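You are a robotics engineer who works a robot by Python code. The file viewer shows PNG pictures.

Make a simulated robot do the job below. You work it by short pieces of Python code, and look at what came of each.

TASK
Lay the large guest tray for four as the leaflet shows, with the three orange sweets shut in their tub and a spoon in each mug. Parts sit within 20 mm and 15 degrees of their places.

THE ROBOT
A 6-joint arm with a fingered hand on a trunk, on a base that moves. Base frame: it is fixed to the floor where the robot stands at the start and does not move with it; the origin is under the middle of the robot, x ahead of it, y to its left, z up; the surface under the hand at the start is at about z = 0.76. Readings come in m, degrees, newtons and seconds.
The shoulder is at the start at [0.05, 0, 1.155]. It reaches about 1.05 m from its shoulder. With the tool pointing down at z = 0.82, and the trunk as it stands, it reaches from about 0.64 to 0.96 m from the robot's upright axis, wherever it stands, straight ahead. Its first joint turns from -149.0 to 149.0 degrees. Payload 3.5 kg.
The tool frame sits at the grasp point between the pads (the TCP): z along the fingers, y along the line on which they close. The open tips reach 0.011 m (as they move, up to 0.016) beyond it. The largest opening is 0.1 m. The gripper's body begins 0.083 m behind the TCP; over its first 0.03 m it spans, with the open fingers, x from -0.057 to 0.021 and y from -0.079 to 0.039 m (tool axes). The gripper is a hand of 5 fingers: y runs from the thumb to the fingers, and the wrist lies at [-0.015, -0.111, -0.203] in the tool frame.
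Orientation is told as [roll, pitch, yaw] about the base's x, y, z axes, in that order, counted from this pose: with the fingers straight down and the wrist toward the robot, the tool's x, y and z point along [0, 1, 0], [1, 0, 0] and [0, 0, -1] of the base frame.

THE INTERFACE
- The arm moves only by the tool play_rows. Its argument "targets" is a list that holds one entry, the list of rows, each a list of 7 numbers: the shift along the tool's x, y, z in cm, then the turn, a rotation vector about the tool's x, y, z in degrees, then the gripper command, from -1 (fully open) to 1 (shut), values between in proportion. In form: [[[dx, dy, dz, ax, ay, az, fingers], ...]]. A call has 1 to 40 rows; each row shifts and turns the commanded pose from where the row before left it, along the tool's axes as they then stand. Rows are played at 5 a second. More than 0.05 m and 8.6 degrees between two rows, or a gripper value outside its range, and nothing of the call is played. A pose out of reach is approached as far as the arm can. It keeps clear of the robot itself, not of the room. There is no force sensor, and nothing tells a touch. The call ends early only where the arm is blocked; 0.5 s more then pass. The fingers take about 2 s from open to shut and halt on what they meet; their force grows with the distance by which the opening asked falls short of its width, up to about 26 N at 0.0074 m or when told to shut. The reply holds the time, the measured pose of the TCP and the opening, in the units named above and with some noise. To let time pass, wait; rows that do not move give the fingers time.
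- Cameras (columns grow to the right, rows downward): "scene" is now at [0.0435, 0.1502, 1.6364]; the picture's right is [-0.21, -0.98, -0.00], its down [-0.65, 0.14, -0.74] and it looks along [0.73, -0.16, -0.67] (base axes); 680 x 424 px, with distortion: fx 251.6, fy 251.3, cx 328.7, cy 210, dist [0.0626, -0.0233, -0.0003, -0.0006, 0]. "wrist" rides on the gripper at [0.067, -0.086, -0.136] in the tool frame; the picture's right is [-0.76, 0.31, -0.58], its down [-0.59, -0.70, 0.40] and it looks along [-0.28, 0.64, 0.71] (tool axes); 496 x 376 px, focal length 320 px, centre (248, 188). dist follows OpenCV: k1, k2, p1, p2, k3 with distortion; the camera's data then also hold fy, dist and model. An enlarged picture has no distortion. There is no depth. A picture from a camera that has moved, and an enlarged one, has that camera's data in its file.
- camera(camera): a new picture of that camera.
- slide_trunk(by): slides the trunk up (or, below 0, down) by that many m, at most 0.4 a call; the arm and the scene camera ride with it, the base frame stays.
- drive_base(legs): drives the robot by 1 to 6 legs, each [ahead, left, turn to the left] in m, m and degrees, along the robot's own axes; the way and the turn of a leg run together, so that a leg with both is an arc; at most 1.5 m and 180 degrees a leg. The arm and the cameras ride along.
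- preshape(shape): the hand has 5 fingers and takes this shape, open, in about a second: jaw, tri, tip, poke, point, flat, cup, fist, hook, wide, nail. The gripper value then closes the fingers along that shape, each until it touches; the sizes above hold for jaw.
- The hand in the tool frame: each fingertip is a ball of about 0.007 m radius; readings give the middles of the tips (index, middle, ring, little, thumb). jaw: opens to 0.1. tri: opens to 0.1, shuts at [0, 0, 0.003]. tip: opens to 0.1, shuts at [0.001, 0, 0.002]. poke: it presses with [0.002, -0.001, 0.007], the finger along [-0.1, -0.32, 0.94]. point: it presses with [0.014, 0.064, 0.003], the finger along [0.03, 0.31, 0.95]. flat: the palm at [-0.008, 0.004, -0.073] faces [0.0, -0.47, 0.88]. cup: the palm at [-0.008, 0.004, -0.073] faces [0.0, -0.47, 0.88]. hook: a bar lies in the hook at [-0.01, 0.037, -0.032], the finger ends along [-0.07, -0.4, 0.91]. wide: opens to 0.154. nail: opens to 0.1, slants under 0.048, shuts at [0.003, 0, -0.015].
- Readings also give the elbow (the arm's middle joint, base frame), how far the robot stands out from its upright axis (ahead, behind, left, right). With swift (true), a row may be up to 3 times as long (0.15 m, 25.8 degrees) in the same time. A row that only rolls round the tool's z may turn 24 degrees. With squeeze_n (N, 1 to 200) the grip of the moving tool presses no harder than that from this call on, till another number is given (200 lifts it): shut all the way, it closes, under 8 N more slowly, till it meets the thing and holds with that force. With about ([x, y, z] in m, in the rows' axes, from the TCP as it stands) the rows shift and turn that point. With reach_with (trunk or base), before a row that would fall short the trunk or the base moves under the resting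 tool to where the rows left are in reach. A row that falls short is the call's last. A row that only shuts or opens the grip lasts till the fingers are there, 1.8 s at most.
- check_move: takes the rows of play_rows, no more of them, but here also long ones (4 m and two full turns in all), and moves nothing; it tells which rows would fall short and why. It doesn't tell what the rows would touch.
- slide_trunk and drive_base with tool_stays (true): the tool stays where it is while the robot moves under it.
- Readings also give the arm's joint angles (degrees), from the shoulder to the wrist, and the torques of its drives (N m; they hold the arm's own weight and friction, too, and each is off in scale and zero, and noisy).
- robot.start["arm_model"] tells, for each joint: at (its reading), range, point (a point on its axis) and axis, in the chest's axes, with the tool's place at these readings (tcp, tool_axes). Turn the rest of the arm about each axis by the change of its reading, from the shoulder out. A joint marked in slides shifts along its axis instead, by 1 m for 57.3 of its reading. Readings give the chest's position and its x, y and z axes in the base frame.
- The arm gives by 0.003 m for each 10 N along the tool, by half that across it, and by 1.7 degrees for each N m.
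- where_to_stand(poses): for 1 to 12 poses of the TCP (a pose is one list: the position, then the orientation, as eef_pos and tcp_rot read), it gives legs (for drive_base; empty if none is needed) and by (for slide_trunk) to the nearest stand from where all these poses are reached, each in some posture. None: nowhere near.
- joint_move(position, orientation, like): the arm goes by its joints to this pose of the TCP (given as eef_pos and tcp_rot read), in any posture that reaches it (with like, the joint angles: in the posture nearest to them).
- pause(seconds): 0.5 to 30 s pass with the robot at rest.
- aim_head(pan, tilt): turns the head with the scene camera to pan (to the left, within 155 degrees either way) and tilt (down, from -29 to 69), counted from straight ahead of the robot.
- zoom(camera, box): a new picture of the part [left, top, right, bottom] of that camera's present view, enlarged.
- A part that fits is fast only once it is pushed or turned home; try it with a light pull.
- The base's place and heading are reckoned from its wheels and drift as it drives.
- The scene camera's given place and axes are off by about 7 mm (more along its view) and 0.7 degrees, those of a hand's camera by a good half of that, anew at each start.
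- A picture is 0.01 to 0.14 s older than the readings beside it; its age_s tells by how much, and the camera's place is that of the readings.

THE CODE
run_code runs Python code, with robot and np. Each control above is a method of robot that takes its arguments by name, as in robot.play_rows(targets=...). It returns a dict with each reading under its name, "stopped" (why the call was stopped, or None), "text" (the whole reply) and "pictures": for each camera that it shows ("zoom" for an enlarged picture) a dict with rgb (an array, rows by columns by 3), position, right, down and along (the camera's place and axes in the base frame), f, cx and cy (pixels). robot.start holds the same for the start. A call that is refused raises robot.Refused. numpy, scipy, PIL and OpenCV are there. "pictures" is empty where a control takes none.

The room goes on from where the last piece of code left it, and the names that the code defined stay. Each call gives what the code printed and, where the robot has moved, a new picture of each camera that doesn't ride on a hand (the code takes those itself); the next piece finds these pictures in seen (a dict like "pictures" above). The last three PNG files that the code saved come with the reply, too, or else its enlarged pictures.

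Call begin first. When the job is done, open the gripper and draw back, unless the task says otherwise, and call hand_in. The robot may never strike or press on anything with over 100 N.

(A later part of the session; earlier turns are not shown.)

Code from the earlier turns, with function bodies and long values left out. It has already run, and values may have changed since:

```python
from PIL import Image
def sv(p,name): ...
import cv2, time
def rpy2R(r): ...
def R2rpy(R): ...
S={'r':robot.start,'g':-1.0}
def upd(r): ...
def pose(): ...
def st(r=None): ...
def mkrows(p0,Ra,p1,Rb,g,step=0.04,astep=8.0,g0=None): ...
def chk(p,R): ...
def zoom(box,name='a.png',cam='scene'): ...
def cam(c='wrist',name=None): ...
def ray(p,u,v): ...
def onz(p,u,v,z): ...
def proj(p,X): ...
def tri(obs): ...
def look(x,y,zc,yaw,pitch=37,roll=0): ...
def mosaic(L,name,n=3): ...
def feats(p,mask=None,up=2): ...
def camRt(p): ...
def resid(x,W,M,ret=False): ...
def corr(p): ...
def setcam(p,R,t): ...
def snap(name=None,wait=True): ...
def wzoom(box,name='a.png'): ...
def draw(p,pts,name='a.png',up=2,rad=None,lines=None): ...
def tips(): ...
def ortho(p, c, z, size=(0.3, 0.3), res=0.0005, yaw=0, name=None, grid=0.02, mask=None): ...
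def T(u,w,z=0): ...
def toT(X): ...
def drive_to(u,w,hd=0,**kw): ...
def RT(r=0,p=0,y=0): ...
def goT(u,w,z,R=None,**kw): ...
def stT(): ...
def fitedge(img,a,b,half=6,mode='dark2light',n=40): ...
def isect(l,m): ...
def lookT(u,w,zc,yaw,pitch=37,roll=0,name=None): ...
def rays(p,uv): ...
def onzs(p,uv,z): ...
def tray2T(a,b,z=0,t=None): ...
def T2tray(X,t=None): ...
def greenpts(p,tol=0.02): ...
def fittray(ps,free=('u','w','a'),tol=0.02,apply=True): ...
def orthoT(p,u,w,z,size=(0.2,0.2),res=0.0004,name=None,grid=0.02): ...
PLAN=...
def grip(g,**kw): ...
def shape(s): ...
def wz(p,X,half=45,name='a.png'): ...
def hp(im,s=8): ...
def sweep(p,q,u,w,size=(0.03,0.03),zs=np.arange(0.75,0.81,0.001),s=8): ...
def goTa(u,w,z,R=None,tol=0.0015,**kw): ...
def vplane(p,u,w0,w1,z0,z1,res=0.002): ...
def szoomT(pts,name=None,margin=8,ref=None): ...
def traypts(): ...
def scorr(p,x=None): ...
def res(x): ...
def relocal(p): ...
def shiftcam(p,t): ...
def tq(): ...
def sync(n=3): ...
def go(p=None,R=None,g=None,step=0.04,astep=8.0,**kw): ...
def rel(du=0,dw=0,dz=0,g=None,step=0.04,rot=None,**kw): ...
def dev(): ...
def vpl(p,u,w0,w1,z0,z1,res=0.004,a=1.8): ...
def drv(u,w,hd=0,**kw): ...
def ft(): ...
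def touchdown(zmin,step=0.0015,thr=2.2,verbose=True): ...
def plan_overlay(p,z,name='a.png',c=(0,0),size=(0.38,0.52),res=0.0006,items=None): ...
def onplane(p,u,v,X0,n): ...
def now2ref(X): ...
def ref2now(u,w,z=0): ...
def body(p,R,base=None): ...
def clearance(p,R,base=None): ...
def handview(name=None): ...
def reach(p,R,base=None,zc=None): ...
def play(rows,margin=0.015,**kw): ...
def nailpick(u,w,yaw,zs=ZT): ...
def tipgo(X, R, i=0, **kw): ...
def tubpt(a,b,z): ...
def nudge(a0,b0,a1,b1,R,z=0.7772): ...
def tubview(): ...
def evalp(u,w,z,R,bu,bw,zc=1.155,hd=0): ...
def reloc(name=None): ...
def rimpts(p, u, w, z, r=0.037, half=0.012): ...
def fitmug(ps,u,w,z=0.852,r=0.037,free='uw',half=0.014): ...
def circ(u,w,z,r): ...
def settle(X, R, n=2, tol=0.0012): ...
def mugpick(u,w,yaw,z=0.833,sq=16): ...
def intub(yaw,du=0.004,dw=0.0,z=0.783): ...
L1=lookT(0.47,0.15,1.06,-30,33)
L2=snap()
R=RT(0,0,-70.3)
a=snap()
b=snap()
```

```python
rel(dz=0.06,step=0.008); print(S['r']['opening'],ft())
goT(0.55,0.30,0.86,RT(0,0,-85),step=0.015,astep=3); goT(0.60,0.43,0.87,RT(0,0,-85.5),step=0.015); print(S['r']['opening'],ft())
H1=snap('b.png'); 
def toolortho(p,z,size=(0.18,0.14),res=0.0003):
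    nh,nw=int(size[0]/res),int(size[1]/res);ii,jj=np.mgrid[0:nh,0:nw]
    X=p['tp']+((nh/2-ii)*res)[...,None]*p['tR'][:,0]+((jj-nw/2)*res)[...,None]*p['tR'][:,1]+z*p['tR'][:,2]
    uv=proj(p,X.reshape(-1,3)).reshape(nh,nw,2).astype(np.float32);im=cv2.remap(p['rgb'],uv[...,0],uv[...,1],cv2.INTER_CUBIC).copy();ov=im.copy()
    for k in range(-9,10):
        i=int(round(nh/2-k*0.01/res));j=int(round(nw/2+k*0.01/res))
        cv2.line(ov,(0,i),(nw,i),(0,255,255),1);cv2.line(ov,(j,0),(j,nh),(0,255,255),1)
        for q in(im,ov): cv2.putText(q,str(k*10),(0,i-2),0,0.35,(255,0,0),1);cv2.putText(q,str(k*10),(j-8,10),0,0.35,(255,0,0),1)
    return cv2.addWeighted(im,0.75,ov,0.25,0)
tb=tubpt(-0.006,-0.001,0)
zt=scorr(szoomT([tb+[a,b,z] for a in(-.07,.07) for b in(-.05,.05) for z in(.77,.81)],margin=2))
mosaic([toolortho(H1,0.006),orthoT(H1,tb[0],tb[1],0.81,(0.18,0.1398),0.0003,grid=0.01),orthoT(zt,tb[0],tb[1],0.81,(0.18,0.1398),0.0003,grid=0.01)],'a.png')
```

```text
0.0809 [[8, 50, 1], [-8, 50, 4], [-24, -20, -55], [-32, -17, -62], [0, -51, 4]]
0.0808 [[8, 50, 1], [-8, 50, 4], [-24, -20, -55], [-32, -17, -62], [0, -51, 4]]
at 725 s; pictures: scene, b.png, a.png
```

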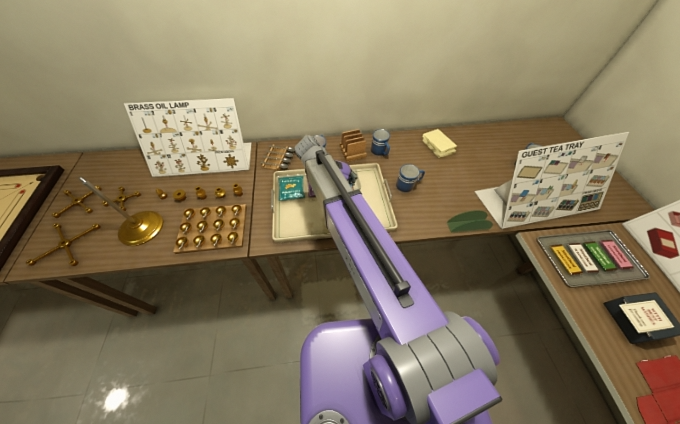

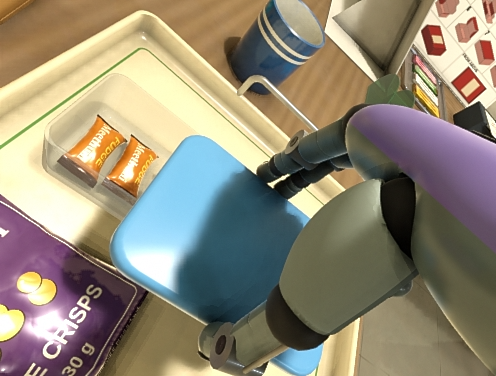

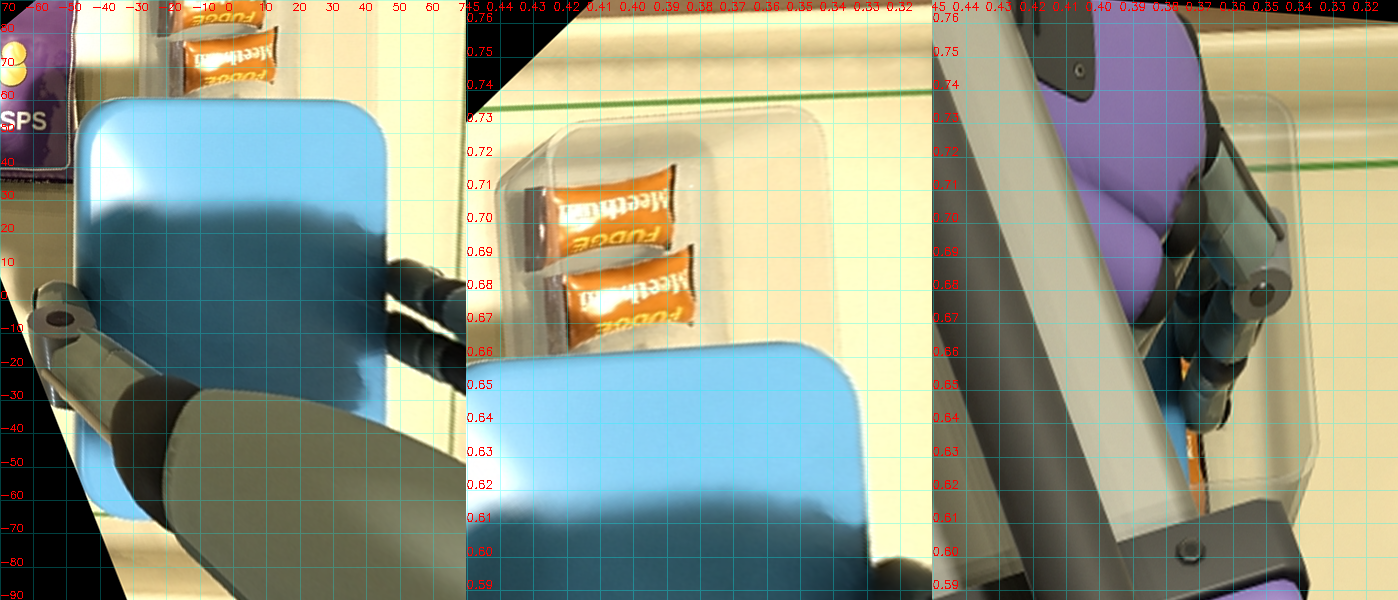

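```python
ims=[]
for (u,w_,z) in [(0.555,0.40,0.90),(0.57,0.32,0.90)]:
    goT(u,w_,z,RT(0,0,-85.5),step=0.015); h=snap(); hz=wz(h,T(tb[0],tb[1],0.80),90,'b.png')
    ims.append(orthoT(hz,tb[0],tb[1],0.81,(0.15,0.12),0.00025,grid=0.01))
zt=scorr(szoomT([tb+[a,b,z] for a in(-.07,.07) for b in(-.05,.05) for z in(.77,.81)],margin=2))
ims.append(orthoT(zt,tb[0],tb[1],0.81,(0.15,0.12),0.00025,grid=0.01))
mosaic([np.clip((i.astype(float)-120)*2,0,255).astype(np.uint8) for i in ims],'a.png'); print(tb)
```

```text
[0.677  0.3803 0.    ]
at 729 s; pictures: scene, b.png, a.png
```

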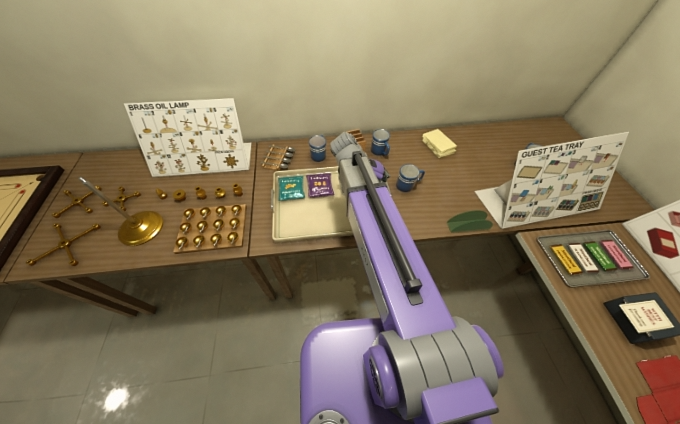

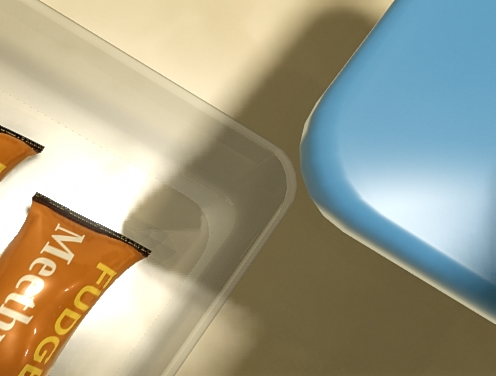

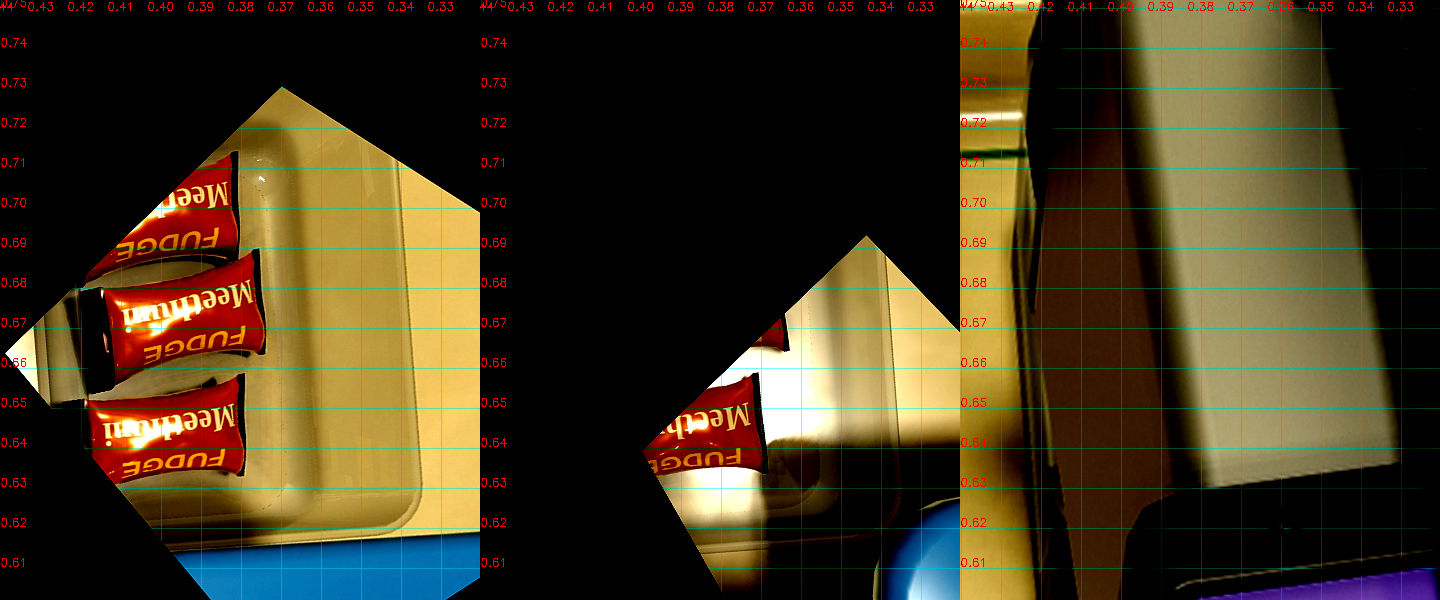

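```python
R=RT(0,0,-85.6)
goT(0.66,0.378,0.87,R,step=0.015); goT(0.6761,0.3785,0.84,step=0.01); settle(T(0.6761,0.3785,0.827),R,n=3,tol=0.0007); stT(); print(dev(),ft())
h=snap('b.png'); hz=wzoom([90,120,230,226],'c.png'); hz2=wzoom([90,220,230,326],'a.png')
```

```text
T [0.6744 0.3795 0.8263] rpy [ -0.1   0.1 -85.6] open 0.0866 J [-10.6, 79.7, 0.0, 12.5, -36.8, -85.9, 101.8] stop None t 737.8
[-1.7  1.  -0.7] [[8, 50, 2], [-9, 50, 4], [-24, -20, -55], [-32, -17, -62], [1, -52, 3]]
at 738 s; pictures: scene, b.png, c.png, a.png
```

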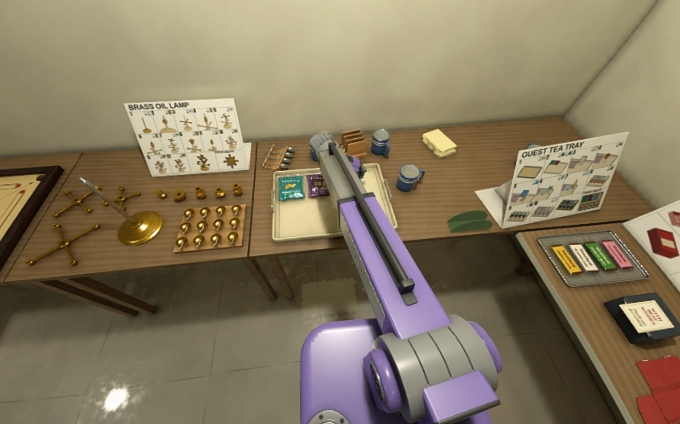

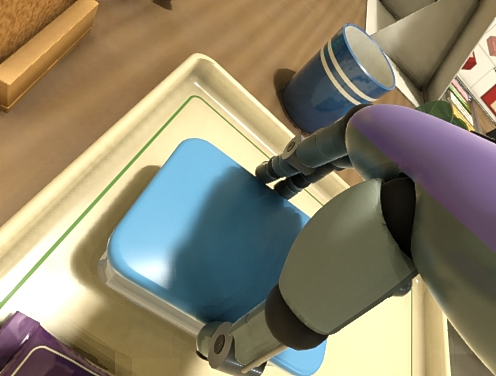

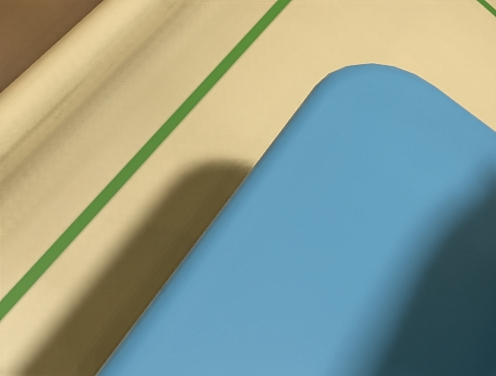

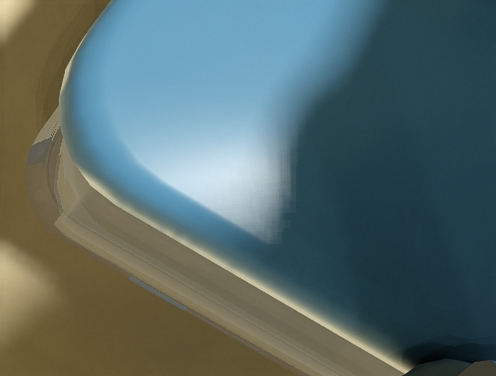

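```python
mosaic([toolortho(H1,0.006),toolortho(h,0.006),orthoT(h,tb[0],tb[1],0.81,(0.18,0.1398),0.0003,grid=0.01)],'a.png')
```

```text
at 738 s; pictures: a.png
```

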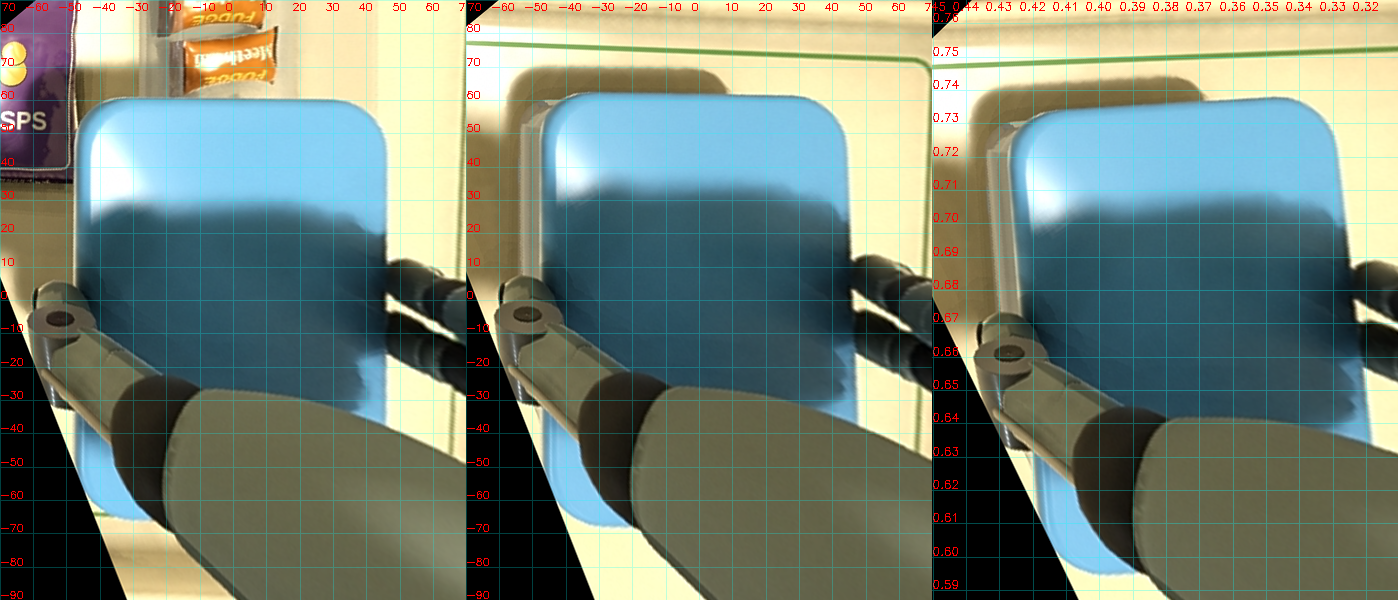

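```python
rel(du=0.0008,dw=-0.0004)
touchdown(0.810,step=0.001,thr=3.0)
h=snap('b.png'); print(pose()[0][2],ft(),S['r']['opening'])
hz2=wzoom([90,220,230,326],'c.png')
mosaic([toolortho(h,0.006),orthoT(h,tb[0],tb[1],0.81,(0.18,0.1398),0.0003,grid=0.01)],'a.png',2)
```

```text
z 0.826 dev [-0.9  1.9 -0.3] dT2 0.7 dT6 -0.03
z 0.825 dev [-0.6  1.2 -0.4] dT2 -0.1 dT6 -0.04
z 0.824 dev [-0.7  1.6 -1.2] dT2 0.3 dT6 0.03
z 0.823 dev [-1.   0.9 -1. ] dT2 0.3 dT6 -0.02
z 0.822 dev [-0.5  1.4 -0.8] dT2 -0.3 dT6 -0.02
z 0.821 dev [-0.5  1.3  0.2] dT2 -0.0 dT6 0.05
z 0.82 dev [-2.1  1.1 -0.4] dT2 0.5 dT6 -0.01
z 0.819 dev [ 1.   0.5 -1.1] dT2 0.8 dT6 -0.07
z 0.818 dev [ 0.4  0.9 -0.4] dT2 0.8 dT6 -0.09
z 0.817 dev [-0.2  0.8 -1.2] dT2 -0.7 dT6 -0.07
z 0.816 dev [-0.1  0.5 -0.6] dT2 0.6 dT6 0.04
z 0.815 dev [0.3 1.2 1.5] dT2 2.4 dT6 -0.03
z 0.814 dev [0.4 1.3 2.5] dT2 2.5 dT6 -0.04
z 0.813 dev [0.6 1.2 3. ] dT2 3.5 dT6 -0.2
0.816 [[7, 51, 2], [-9, 50, 3], [-24, -20, -55], [-32, -17, -62], [0, -52, 2]] 0.0868
at 746 s; pictures: scene, b.png, c.png, a.png
```

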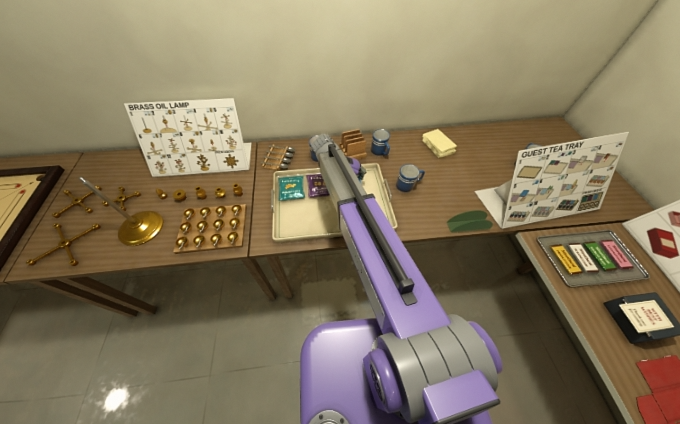

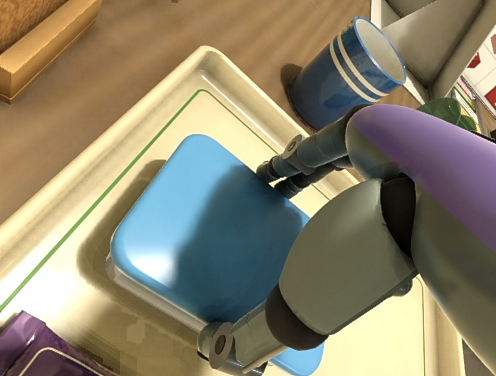

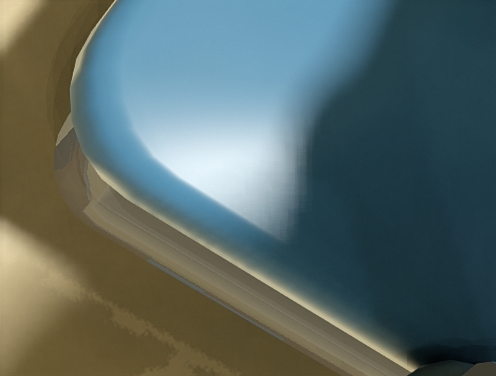

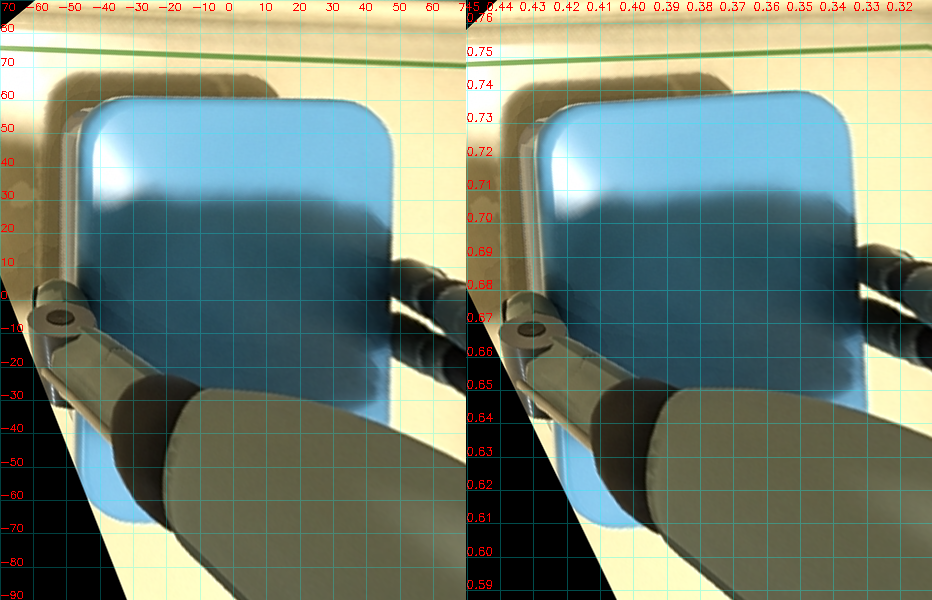

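```python
rel(dz=0.002); grip(-1,squeeze_n=200); rel(dz=0.05,step=0.01)
goT(0.60,0.32,0.87,RT(0,0,-30),g=0.5); goT(0.555,0.34,0.84,RT(0,-12,0))
h=snap('b.png'); v1=wz(h,T(0.66,0.38,0.80),100,'a.png')
zt=scorr(szoomT([tb+[a,b,z] for a in(-.07,.07) for b in(-.05,.05) for z in(.77,.81)],'c.png',margin=2))
```

```text
Traceback (most recent call last):
  File "code95", line 2, in <module>
    goT(0.60,0.32,0.87,RT(0,0,-30),g=0.5); goT(0.555,0.34,0.84,RT(0,-12,0))
                                           ~~~^^^^^^^^^^^^^^^^^^^^^^^^^^^^^
  File "code14", line 5, in goT
    def goT(u,w,z,R=None,**kw): return go(T(u,w,z),R,**kw)
                                       ~~^^^^^^^^^^^^^^^^^
  File "code33", line 28, in go
    return play(mkrows(p0,Ra,p,R,S['g'] if g is None else g,step,astep),**kw)
  File "code56", line 14, in play
    if L<min(0.487,L0-0.001) or L>max(0.812,L0+0.001) or a>114.5: raise RuntimeError('reach %s %s at %s'%(L,a,toT(p)))
                                                                  ^^^^^^^^^^^^^^^^^^^^^^^^^^^^^^^^^^^^^^^^^^^^^^^^^^^^
RuntimeError: reach 0.476 32.8 at [0.573 0.332 0.852]
at 752 s; pictures: scene
```

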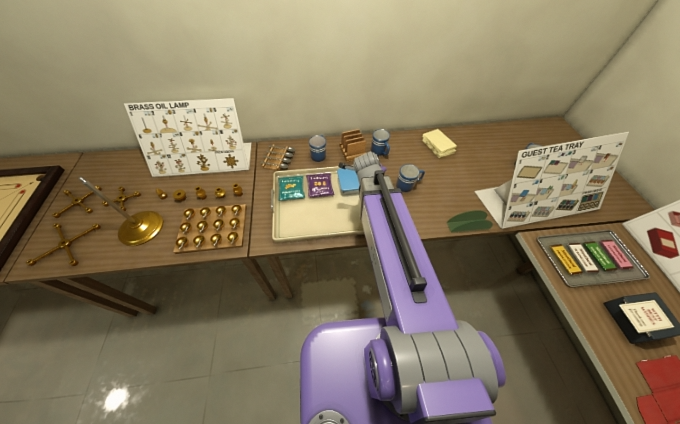

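```python
def sideview(name):
    goT(0.57,0.48,0.87,RT(0,0,-70)); goT(0.56,0.50,0.805,RT(0,-12,-70),step=0.02)
    h=snap('b.png'); v=wz(h,T(0.675,0.39,0.80),85,name); goT(0.57,0.48,0.87,RT(0,0,-70),step=0.02); return v
v1=sideview('a.png')
```

```text
at 756 s; pictures: scene, b.png, a.png
```

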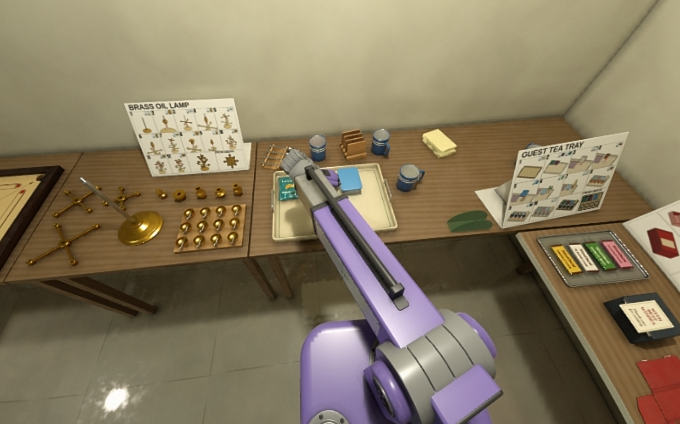

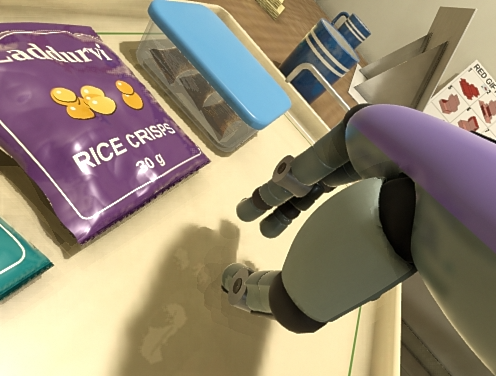

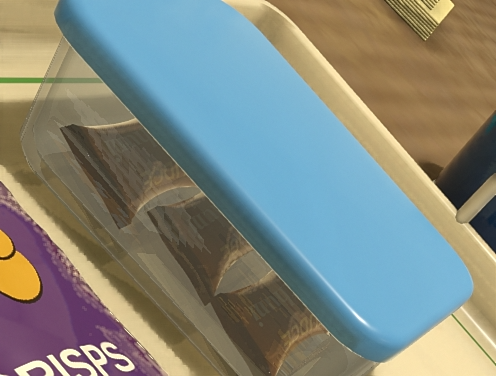

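```python
grip(0.6); goT(0.6745,0.3797,0.86,RT(0,0,4.4),step=0.03); goT(0.6745,0.3797,0.832,step=0.008)
t0_=np.mean([tq()[1]]+[upd(robot.pause(seconds=0.5))['joint torques'][1] for i in range(2)])
for i in range(20):
    rel(dz=-0.0015); F_=(t0_-tq()[1])/0.70
    print(round(S['c'][0][2],4),round(tips()[[0,1,4],2].mean()-0.007,4),round(pose()[0][2],4),round(F_,1))
    if F_>26: break
```

```text
0.8305 0.8207 0.831 -0.1
0.829 0.8181 0.8284 0.1
0.8275 0.8159 0.8262 0.1
0.826 0.816 0.8265 2.3
0.8245 0.8156 0.8262 5.3
0.823 0.8155 0.8259 7.6
0.8215 0.8152 0.8259 11.9
0.82 0.8174 0.8281 14.8
0.8185 0.8152 0.8261 18.0
0.817 0.8168 0.8277 18.9
0.8155 0.8174 0.8276 22.3
0.814 0.8159 0.826 26.5
at 768 s; pictures: scene
```

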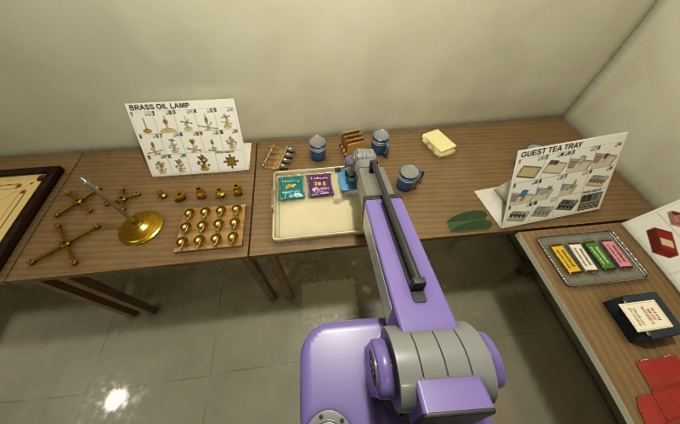

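```python
rel(dz=0.016,step=0.004); rel(dz=0.04)
v2=sideview('a.png')
def upright(p,X,f=1500,size=(500,800)):
    # level virtual view aimed at X
    a=np.array(X)-p['position'];a/=np.linalg.norm(a);r=np.cross(a,[0,0,1]);r/=np.linalg.norm(r);d=np.cross(a,r)
    ii,jj=np.mgrid[0:size[0],0:size[1]];D=a+((jj-size[1]/2)/f)[...,None]*r+((ii-size[0]/2)/f)[...,None]*d
    uv=proj(p,p['position']+D.reshape(-1,3)).reshape(*size,2).astype(np.float32)
    return cv2.remap(p['rgb'],uv[...,0],uv[...,1],cv2.INTER_CUBIC)
mosaic([upright(v,T(0.675,0.39,0.80),1300,(450,700)) for v in(v1,v2)],'b.png',2)
print(np.abs(v1['rgb'].astype(int)-v2['rgb']).mean())
```

```text
12.79311620624571
at 776 s; pictures: scene, a.png, b.png
```

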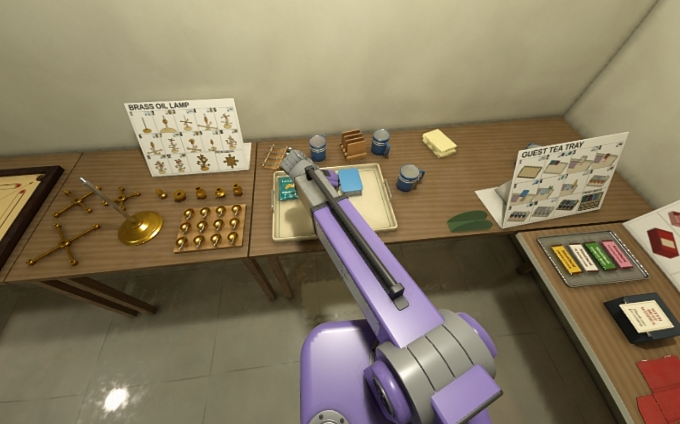

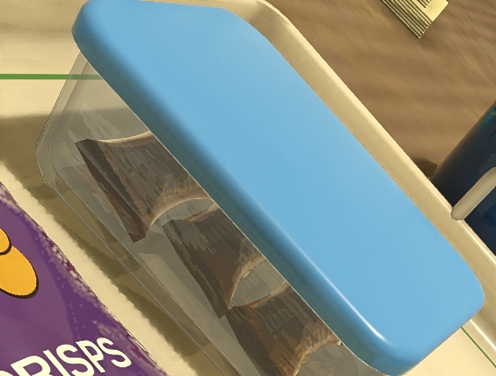

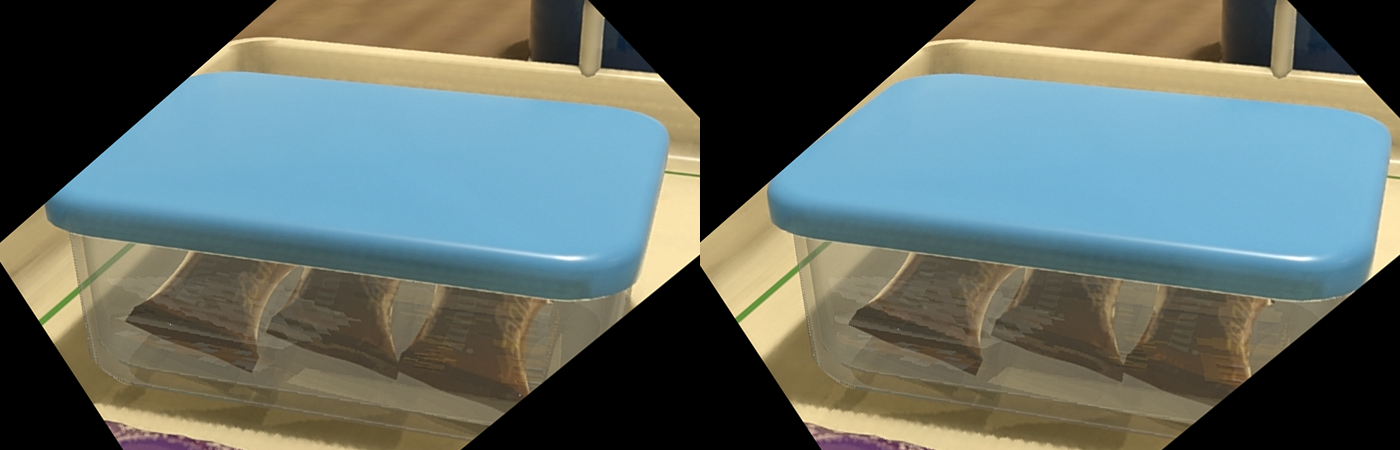

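```python
grip(-1); R=RT(0,0,-85.6); goT(0.671,0.38,0.87,R); h=snap()
def lidfit(p,z=0.812,c=None):
    c=c if c is not None else tubpt(0,0,0)
    im=orthoT(p,c[0],c[1],z,(0.18,0.14),0.0003,grid=0.01); return im
im0=lidfit(h)
settle(T(0.6715,0.3795,0.83),R); goT(0.6715,0.3795,0.8135,step=0.005); print(dev(),tq()[1])
grip(1,squeeze_n=8); a=snap(); print(S['r']['opening'],ft())
rel(dz=0.010,step=0.002); b=snap(); print(S['r']['opening'],ft())
zt=scorr(szoomT([tb+[a_,b_,z] for a_ in(-.07,.07) for b_ in(-.05,.05) for z in(.77,.81)],'c.png',margin=2))
mosaic([a,b],'a.png',2); Image.fromarray(im0).save('b.png')
```

```text
[ 0.7 -0.3  0.8] 16.36
0.0803 [[10, 51, 2], [-9, 51, 4], [-23, -19, -49], [-31, -19, -58], [0, -51, 2]]
0.0799 [[10, 51, 2], [-9, 51, 4], [-23, -19, -55], [-32, -17, -62], [0, -51, 2]]
at 789 s; pictures: scene, c.png, a.png, b.png
```

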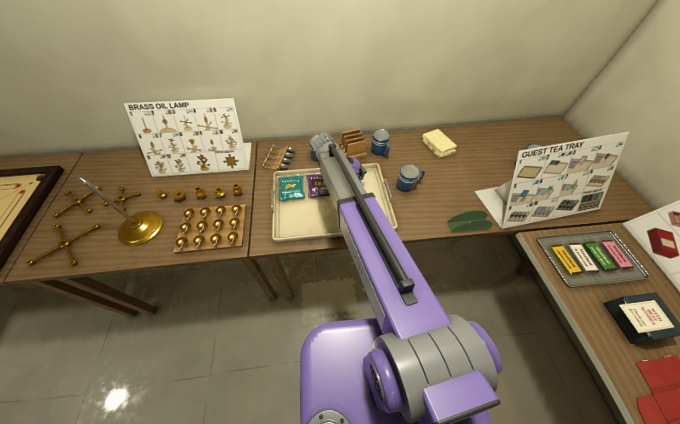

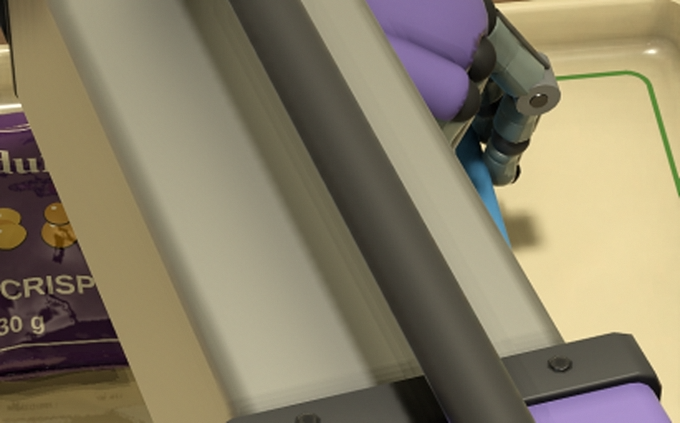

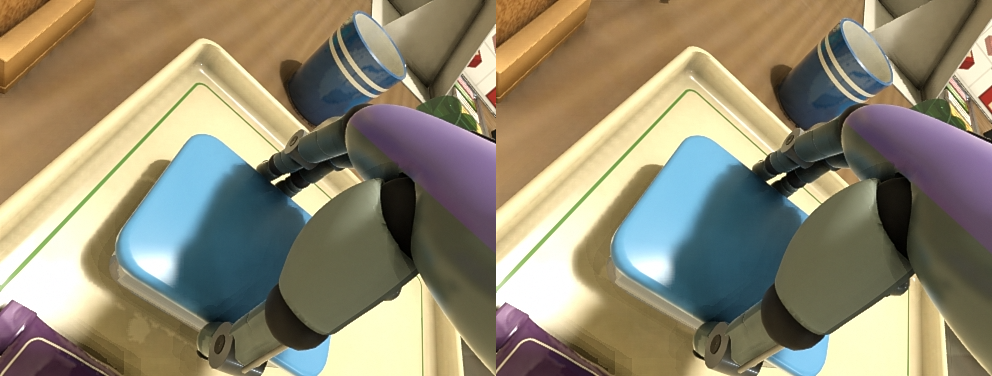

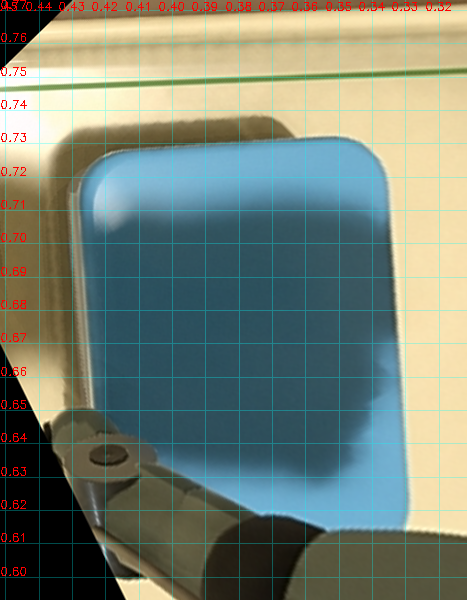

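```python
z1=wzoom([90,220,230,326],None or 'c.png')
rel(dz=0.012,step=0.003); c=snap(); z2=wzoom([90,220,230,326],'c.png')
cr=lambda q: cv2.resize(q['rgb'][220:326,90:230],(496,376),interpolation=cv2.INTER_CUBIC)
mosaic([cr(a),cr(b),cr(c),z1,z2],'a.png')
```

```text
at 791 s; pictures: scene, c.png, a.png
```

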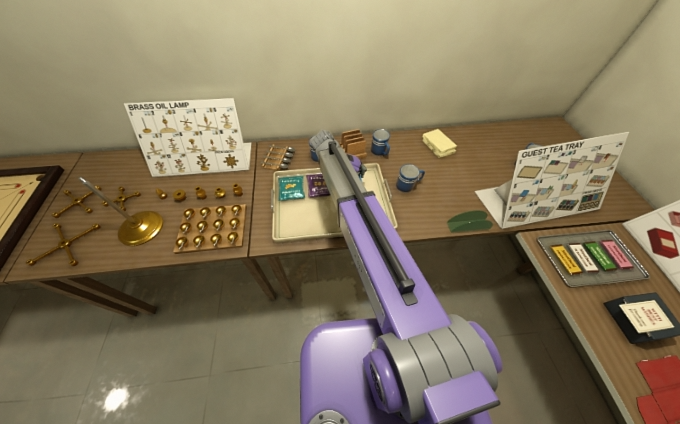

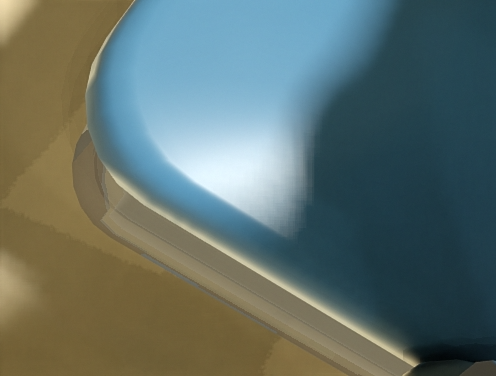

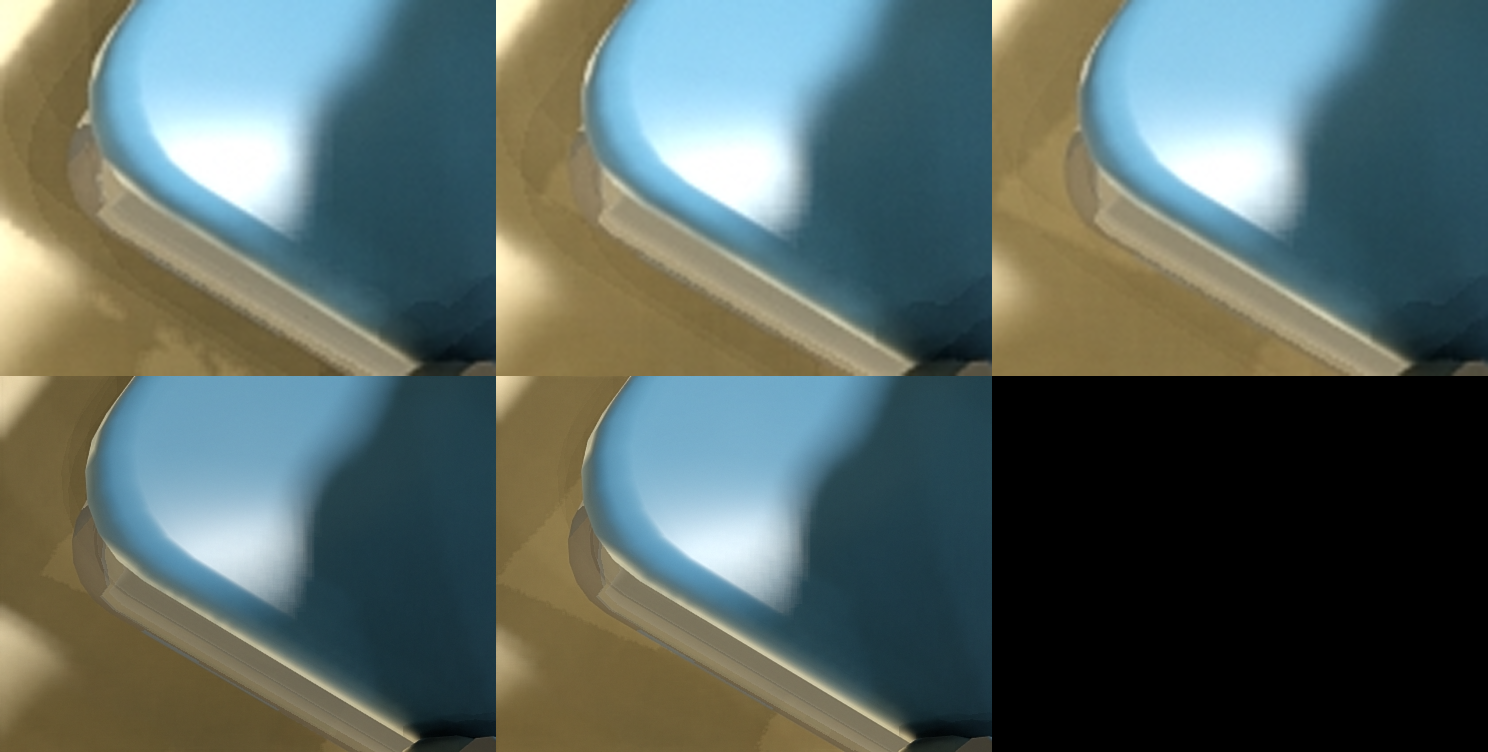

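```python
print(tubpt(0,0,0))
rel(du=0.0145,dw=0.002,rot=[0,0,-2.2],step=0.005); rel(dz=-0.017,step=0.004)
touchdown(0.808,step=0.001,thr=1.8); rel(dz=0.001)
grip(-1,squeeze_n=200); rel(dz=0.05,step=0.01); rel(dz=0.06)
goT(0.55,0.10,0.96,RT(0,20,-20)); 
K1=lookT(0.43,-0.01,1.08,0,33); print(clearance(*pose()))
q=reloc(); plan_overlay(q,0.813,'b.png')
goT(0.44,-0.055,0.88,RT(0,0,0)); K2=snap(); stT()
mosaic([K1,K2],'c.png',2)
mosaic([orthoT(q_,0.44,-0.06,0.762,(0.14,0.24),0.0004,grid=0.01) for q_ in (K1,K2)],'a.png',2)
```

```text
[0.683  0.3815 0.    ]
z 0.8175 dev [ 0.6 -0.9  1.2] dT2 0.5 dT6 -0.14
z 0.8165 dev [ 0.8  0.4 -0.7] dT2 -0.2 dT6 0.0
z 0.8155 dev [ 0.5  0.2 -0.1] dT2 0.5 dT6 -0.01
z 0.8145 dev [-0.4 -1.  -0.1] dT2 -0.4 dT6 0.0
z 0.8135 dev [-0.5 -1.   0.9] dT2 -0.2 dT6 -0.03
z 0.8125 dev [-0.1  0.9  0.5] dT2 -0.1 dT6 0.04
z 0.8115 dev [-0.3  0.7  1.1] dT2 1.8 dT6 0.05
z 0.8105 dev [-0.4  0.7  2.2] dT2 1.5 dT6 0.2
z 0.8095 dev [0.8 0.6 0.9] dT2 3.6 dT6 0.05
(0.038, 0.523)
{'u': 0.5971, 'w': 0.4653, 'a': 2.1782, 'du': 0.1539, 'dw': 0.2191, 'z': 0.7681} far/near/left/right [238 947 598 744] med 0.00058
T [ 0.44   -0.0538  0.8811] rpy [ 0.1 -0.1  0.1] open 0.0997 J [51.1, 82.7, 0.0, 4.2, 32.1, -61.2, -60.8] stop None t 809.5
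at 810 s; pictures: scene, b.png, c.png, a.png
```

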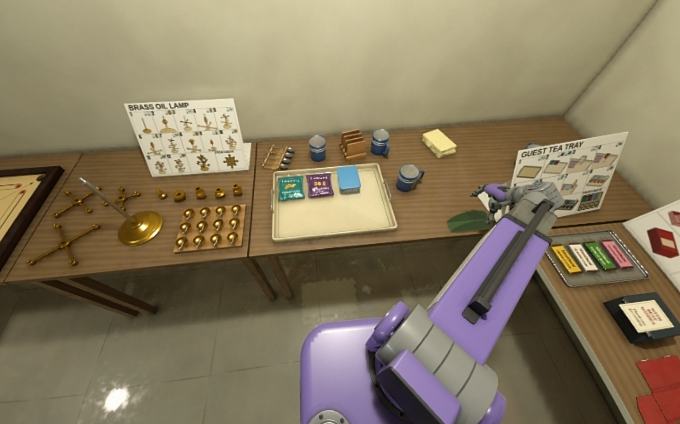

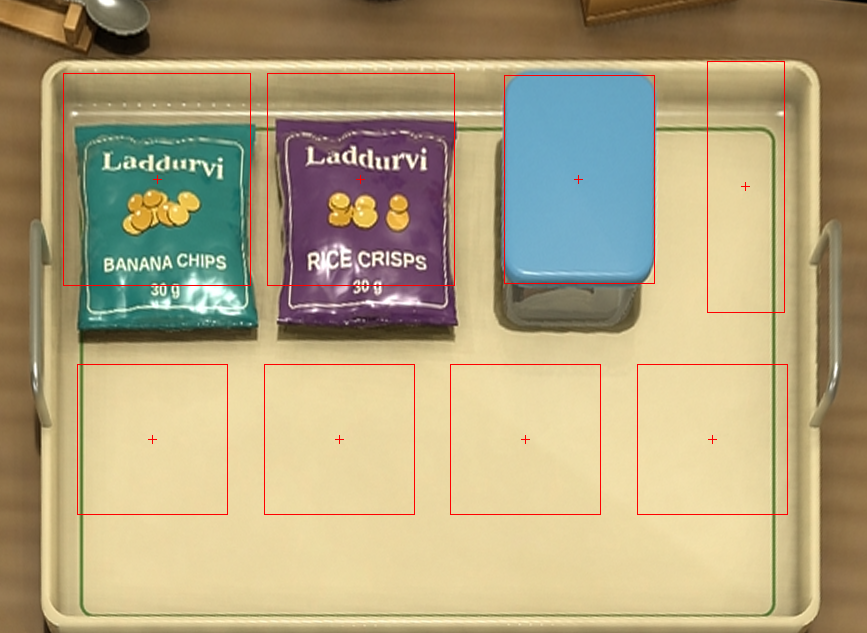

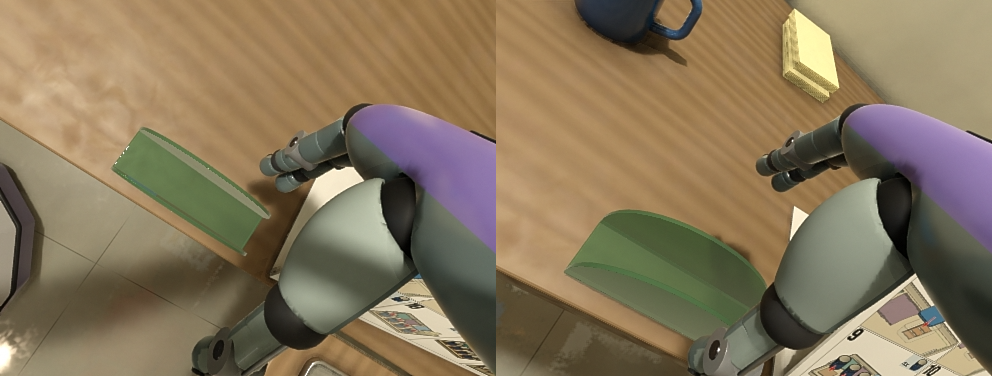

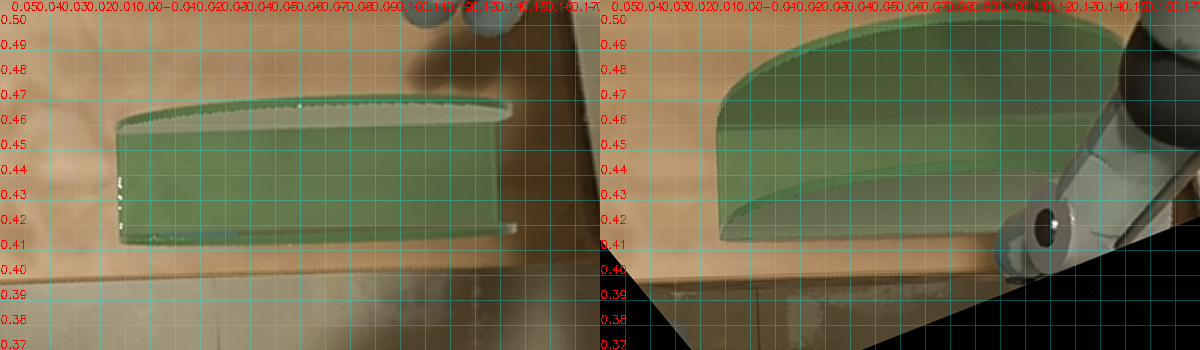

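```python
R=RT(0,0,1.9); grip(-0.4)
settle(T(0.4385,-0.063,0.86),R); goT(0.4385,-0.063,0.812,step=0.008); print(dev(),tq()[1],clearance(*pose()))
grip(1,squeeze_n=6); a=snap(); print(S['r']['opening'],ft())
rel(dz=0.02,step=0.004); b=snap(); print(S['r']['opening'],ft()); mosaic([a,b],'a.png',2)
```

```text
[-0.7  1.9 -0.1] 12.94 (0.061, 0.548)
0.0418 [[10, 25, 4], [-9, 25, 2], [-23, -18, -46], [-32, -17, -54], [0, -30, 2]]
0.0414 [[10, 25, 4], [-9, 25, 2], [-23, -19, -55], [-32, -17, -63], [0, -32, 3]]
at 819 s; pictures: scene, a.png
```

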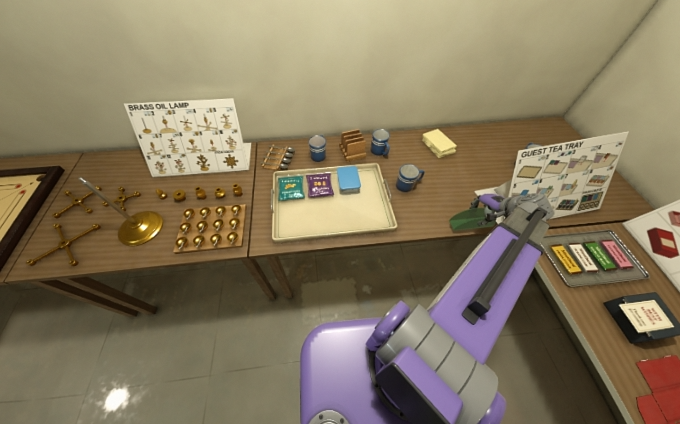

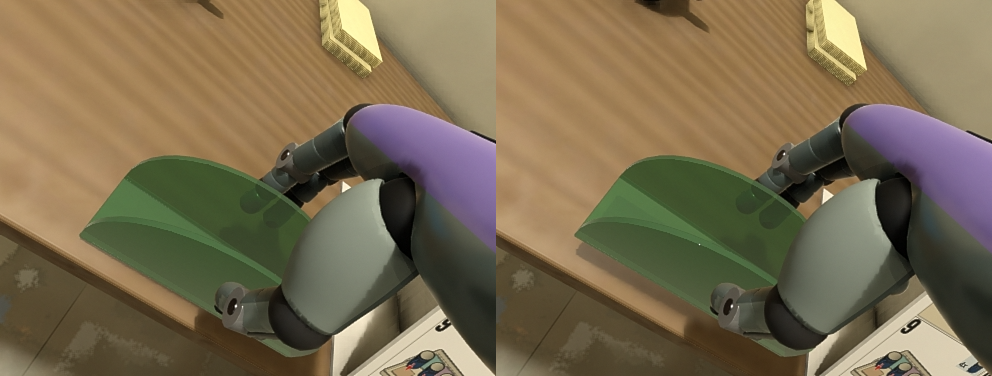

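```python
goT(0.47,-0.03,0.87,step=0.012); goT(0.52,0.02,0.935,step=0.015)
tg=tray2T(*PLAN['holder']); print(tg)
goT(0.62,0.18,0.935,RT(0,0,-60),step=0.018,astep=5); goT(tg[0],tg[1],0.925,RT(0,0,-87.8),step=0.018,astep=5); goT(tg[0],tg[1],0.87,step=0.012)
h=snap('b.png'); print(S['r']['opening'],ft(),dev())
mosaic([toolortho(h,0.050),plan_overlay(h,pose()[0][2]-0.05,None,c=PLAN['holder'],size=(0.18,0.1398),res=0.0003,items=['holder'])],'a.png',2)
```

```text
[0.6822 0.2814 0.    ]
0.0415 [[9, 24, 4], [-8, 26, 3], [-23, -19, -55], [-32, -17, -63], [0, -32, 3]] [ 0.  -0.  -0.3]
at 830 s; pictures: scene, b.png, a.png
```

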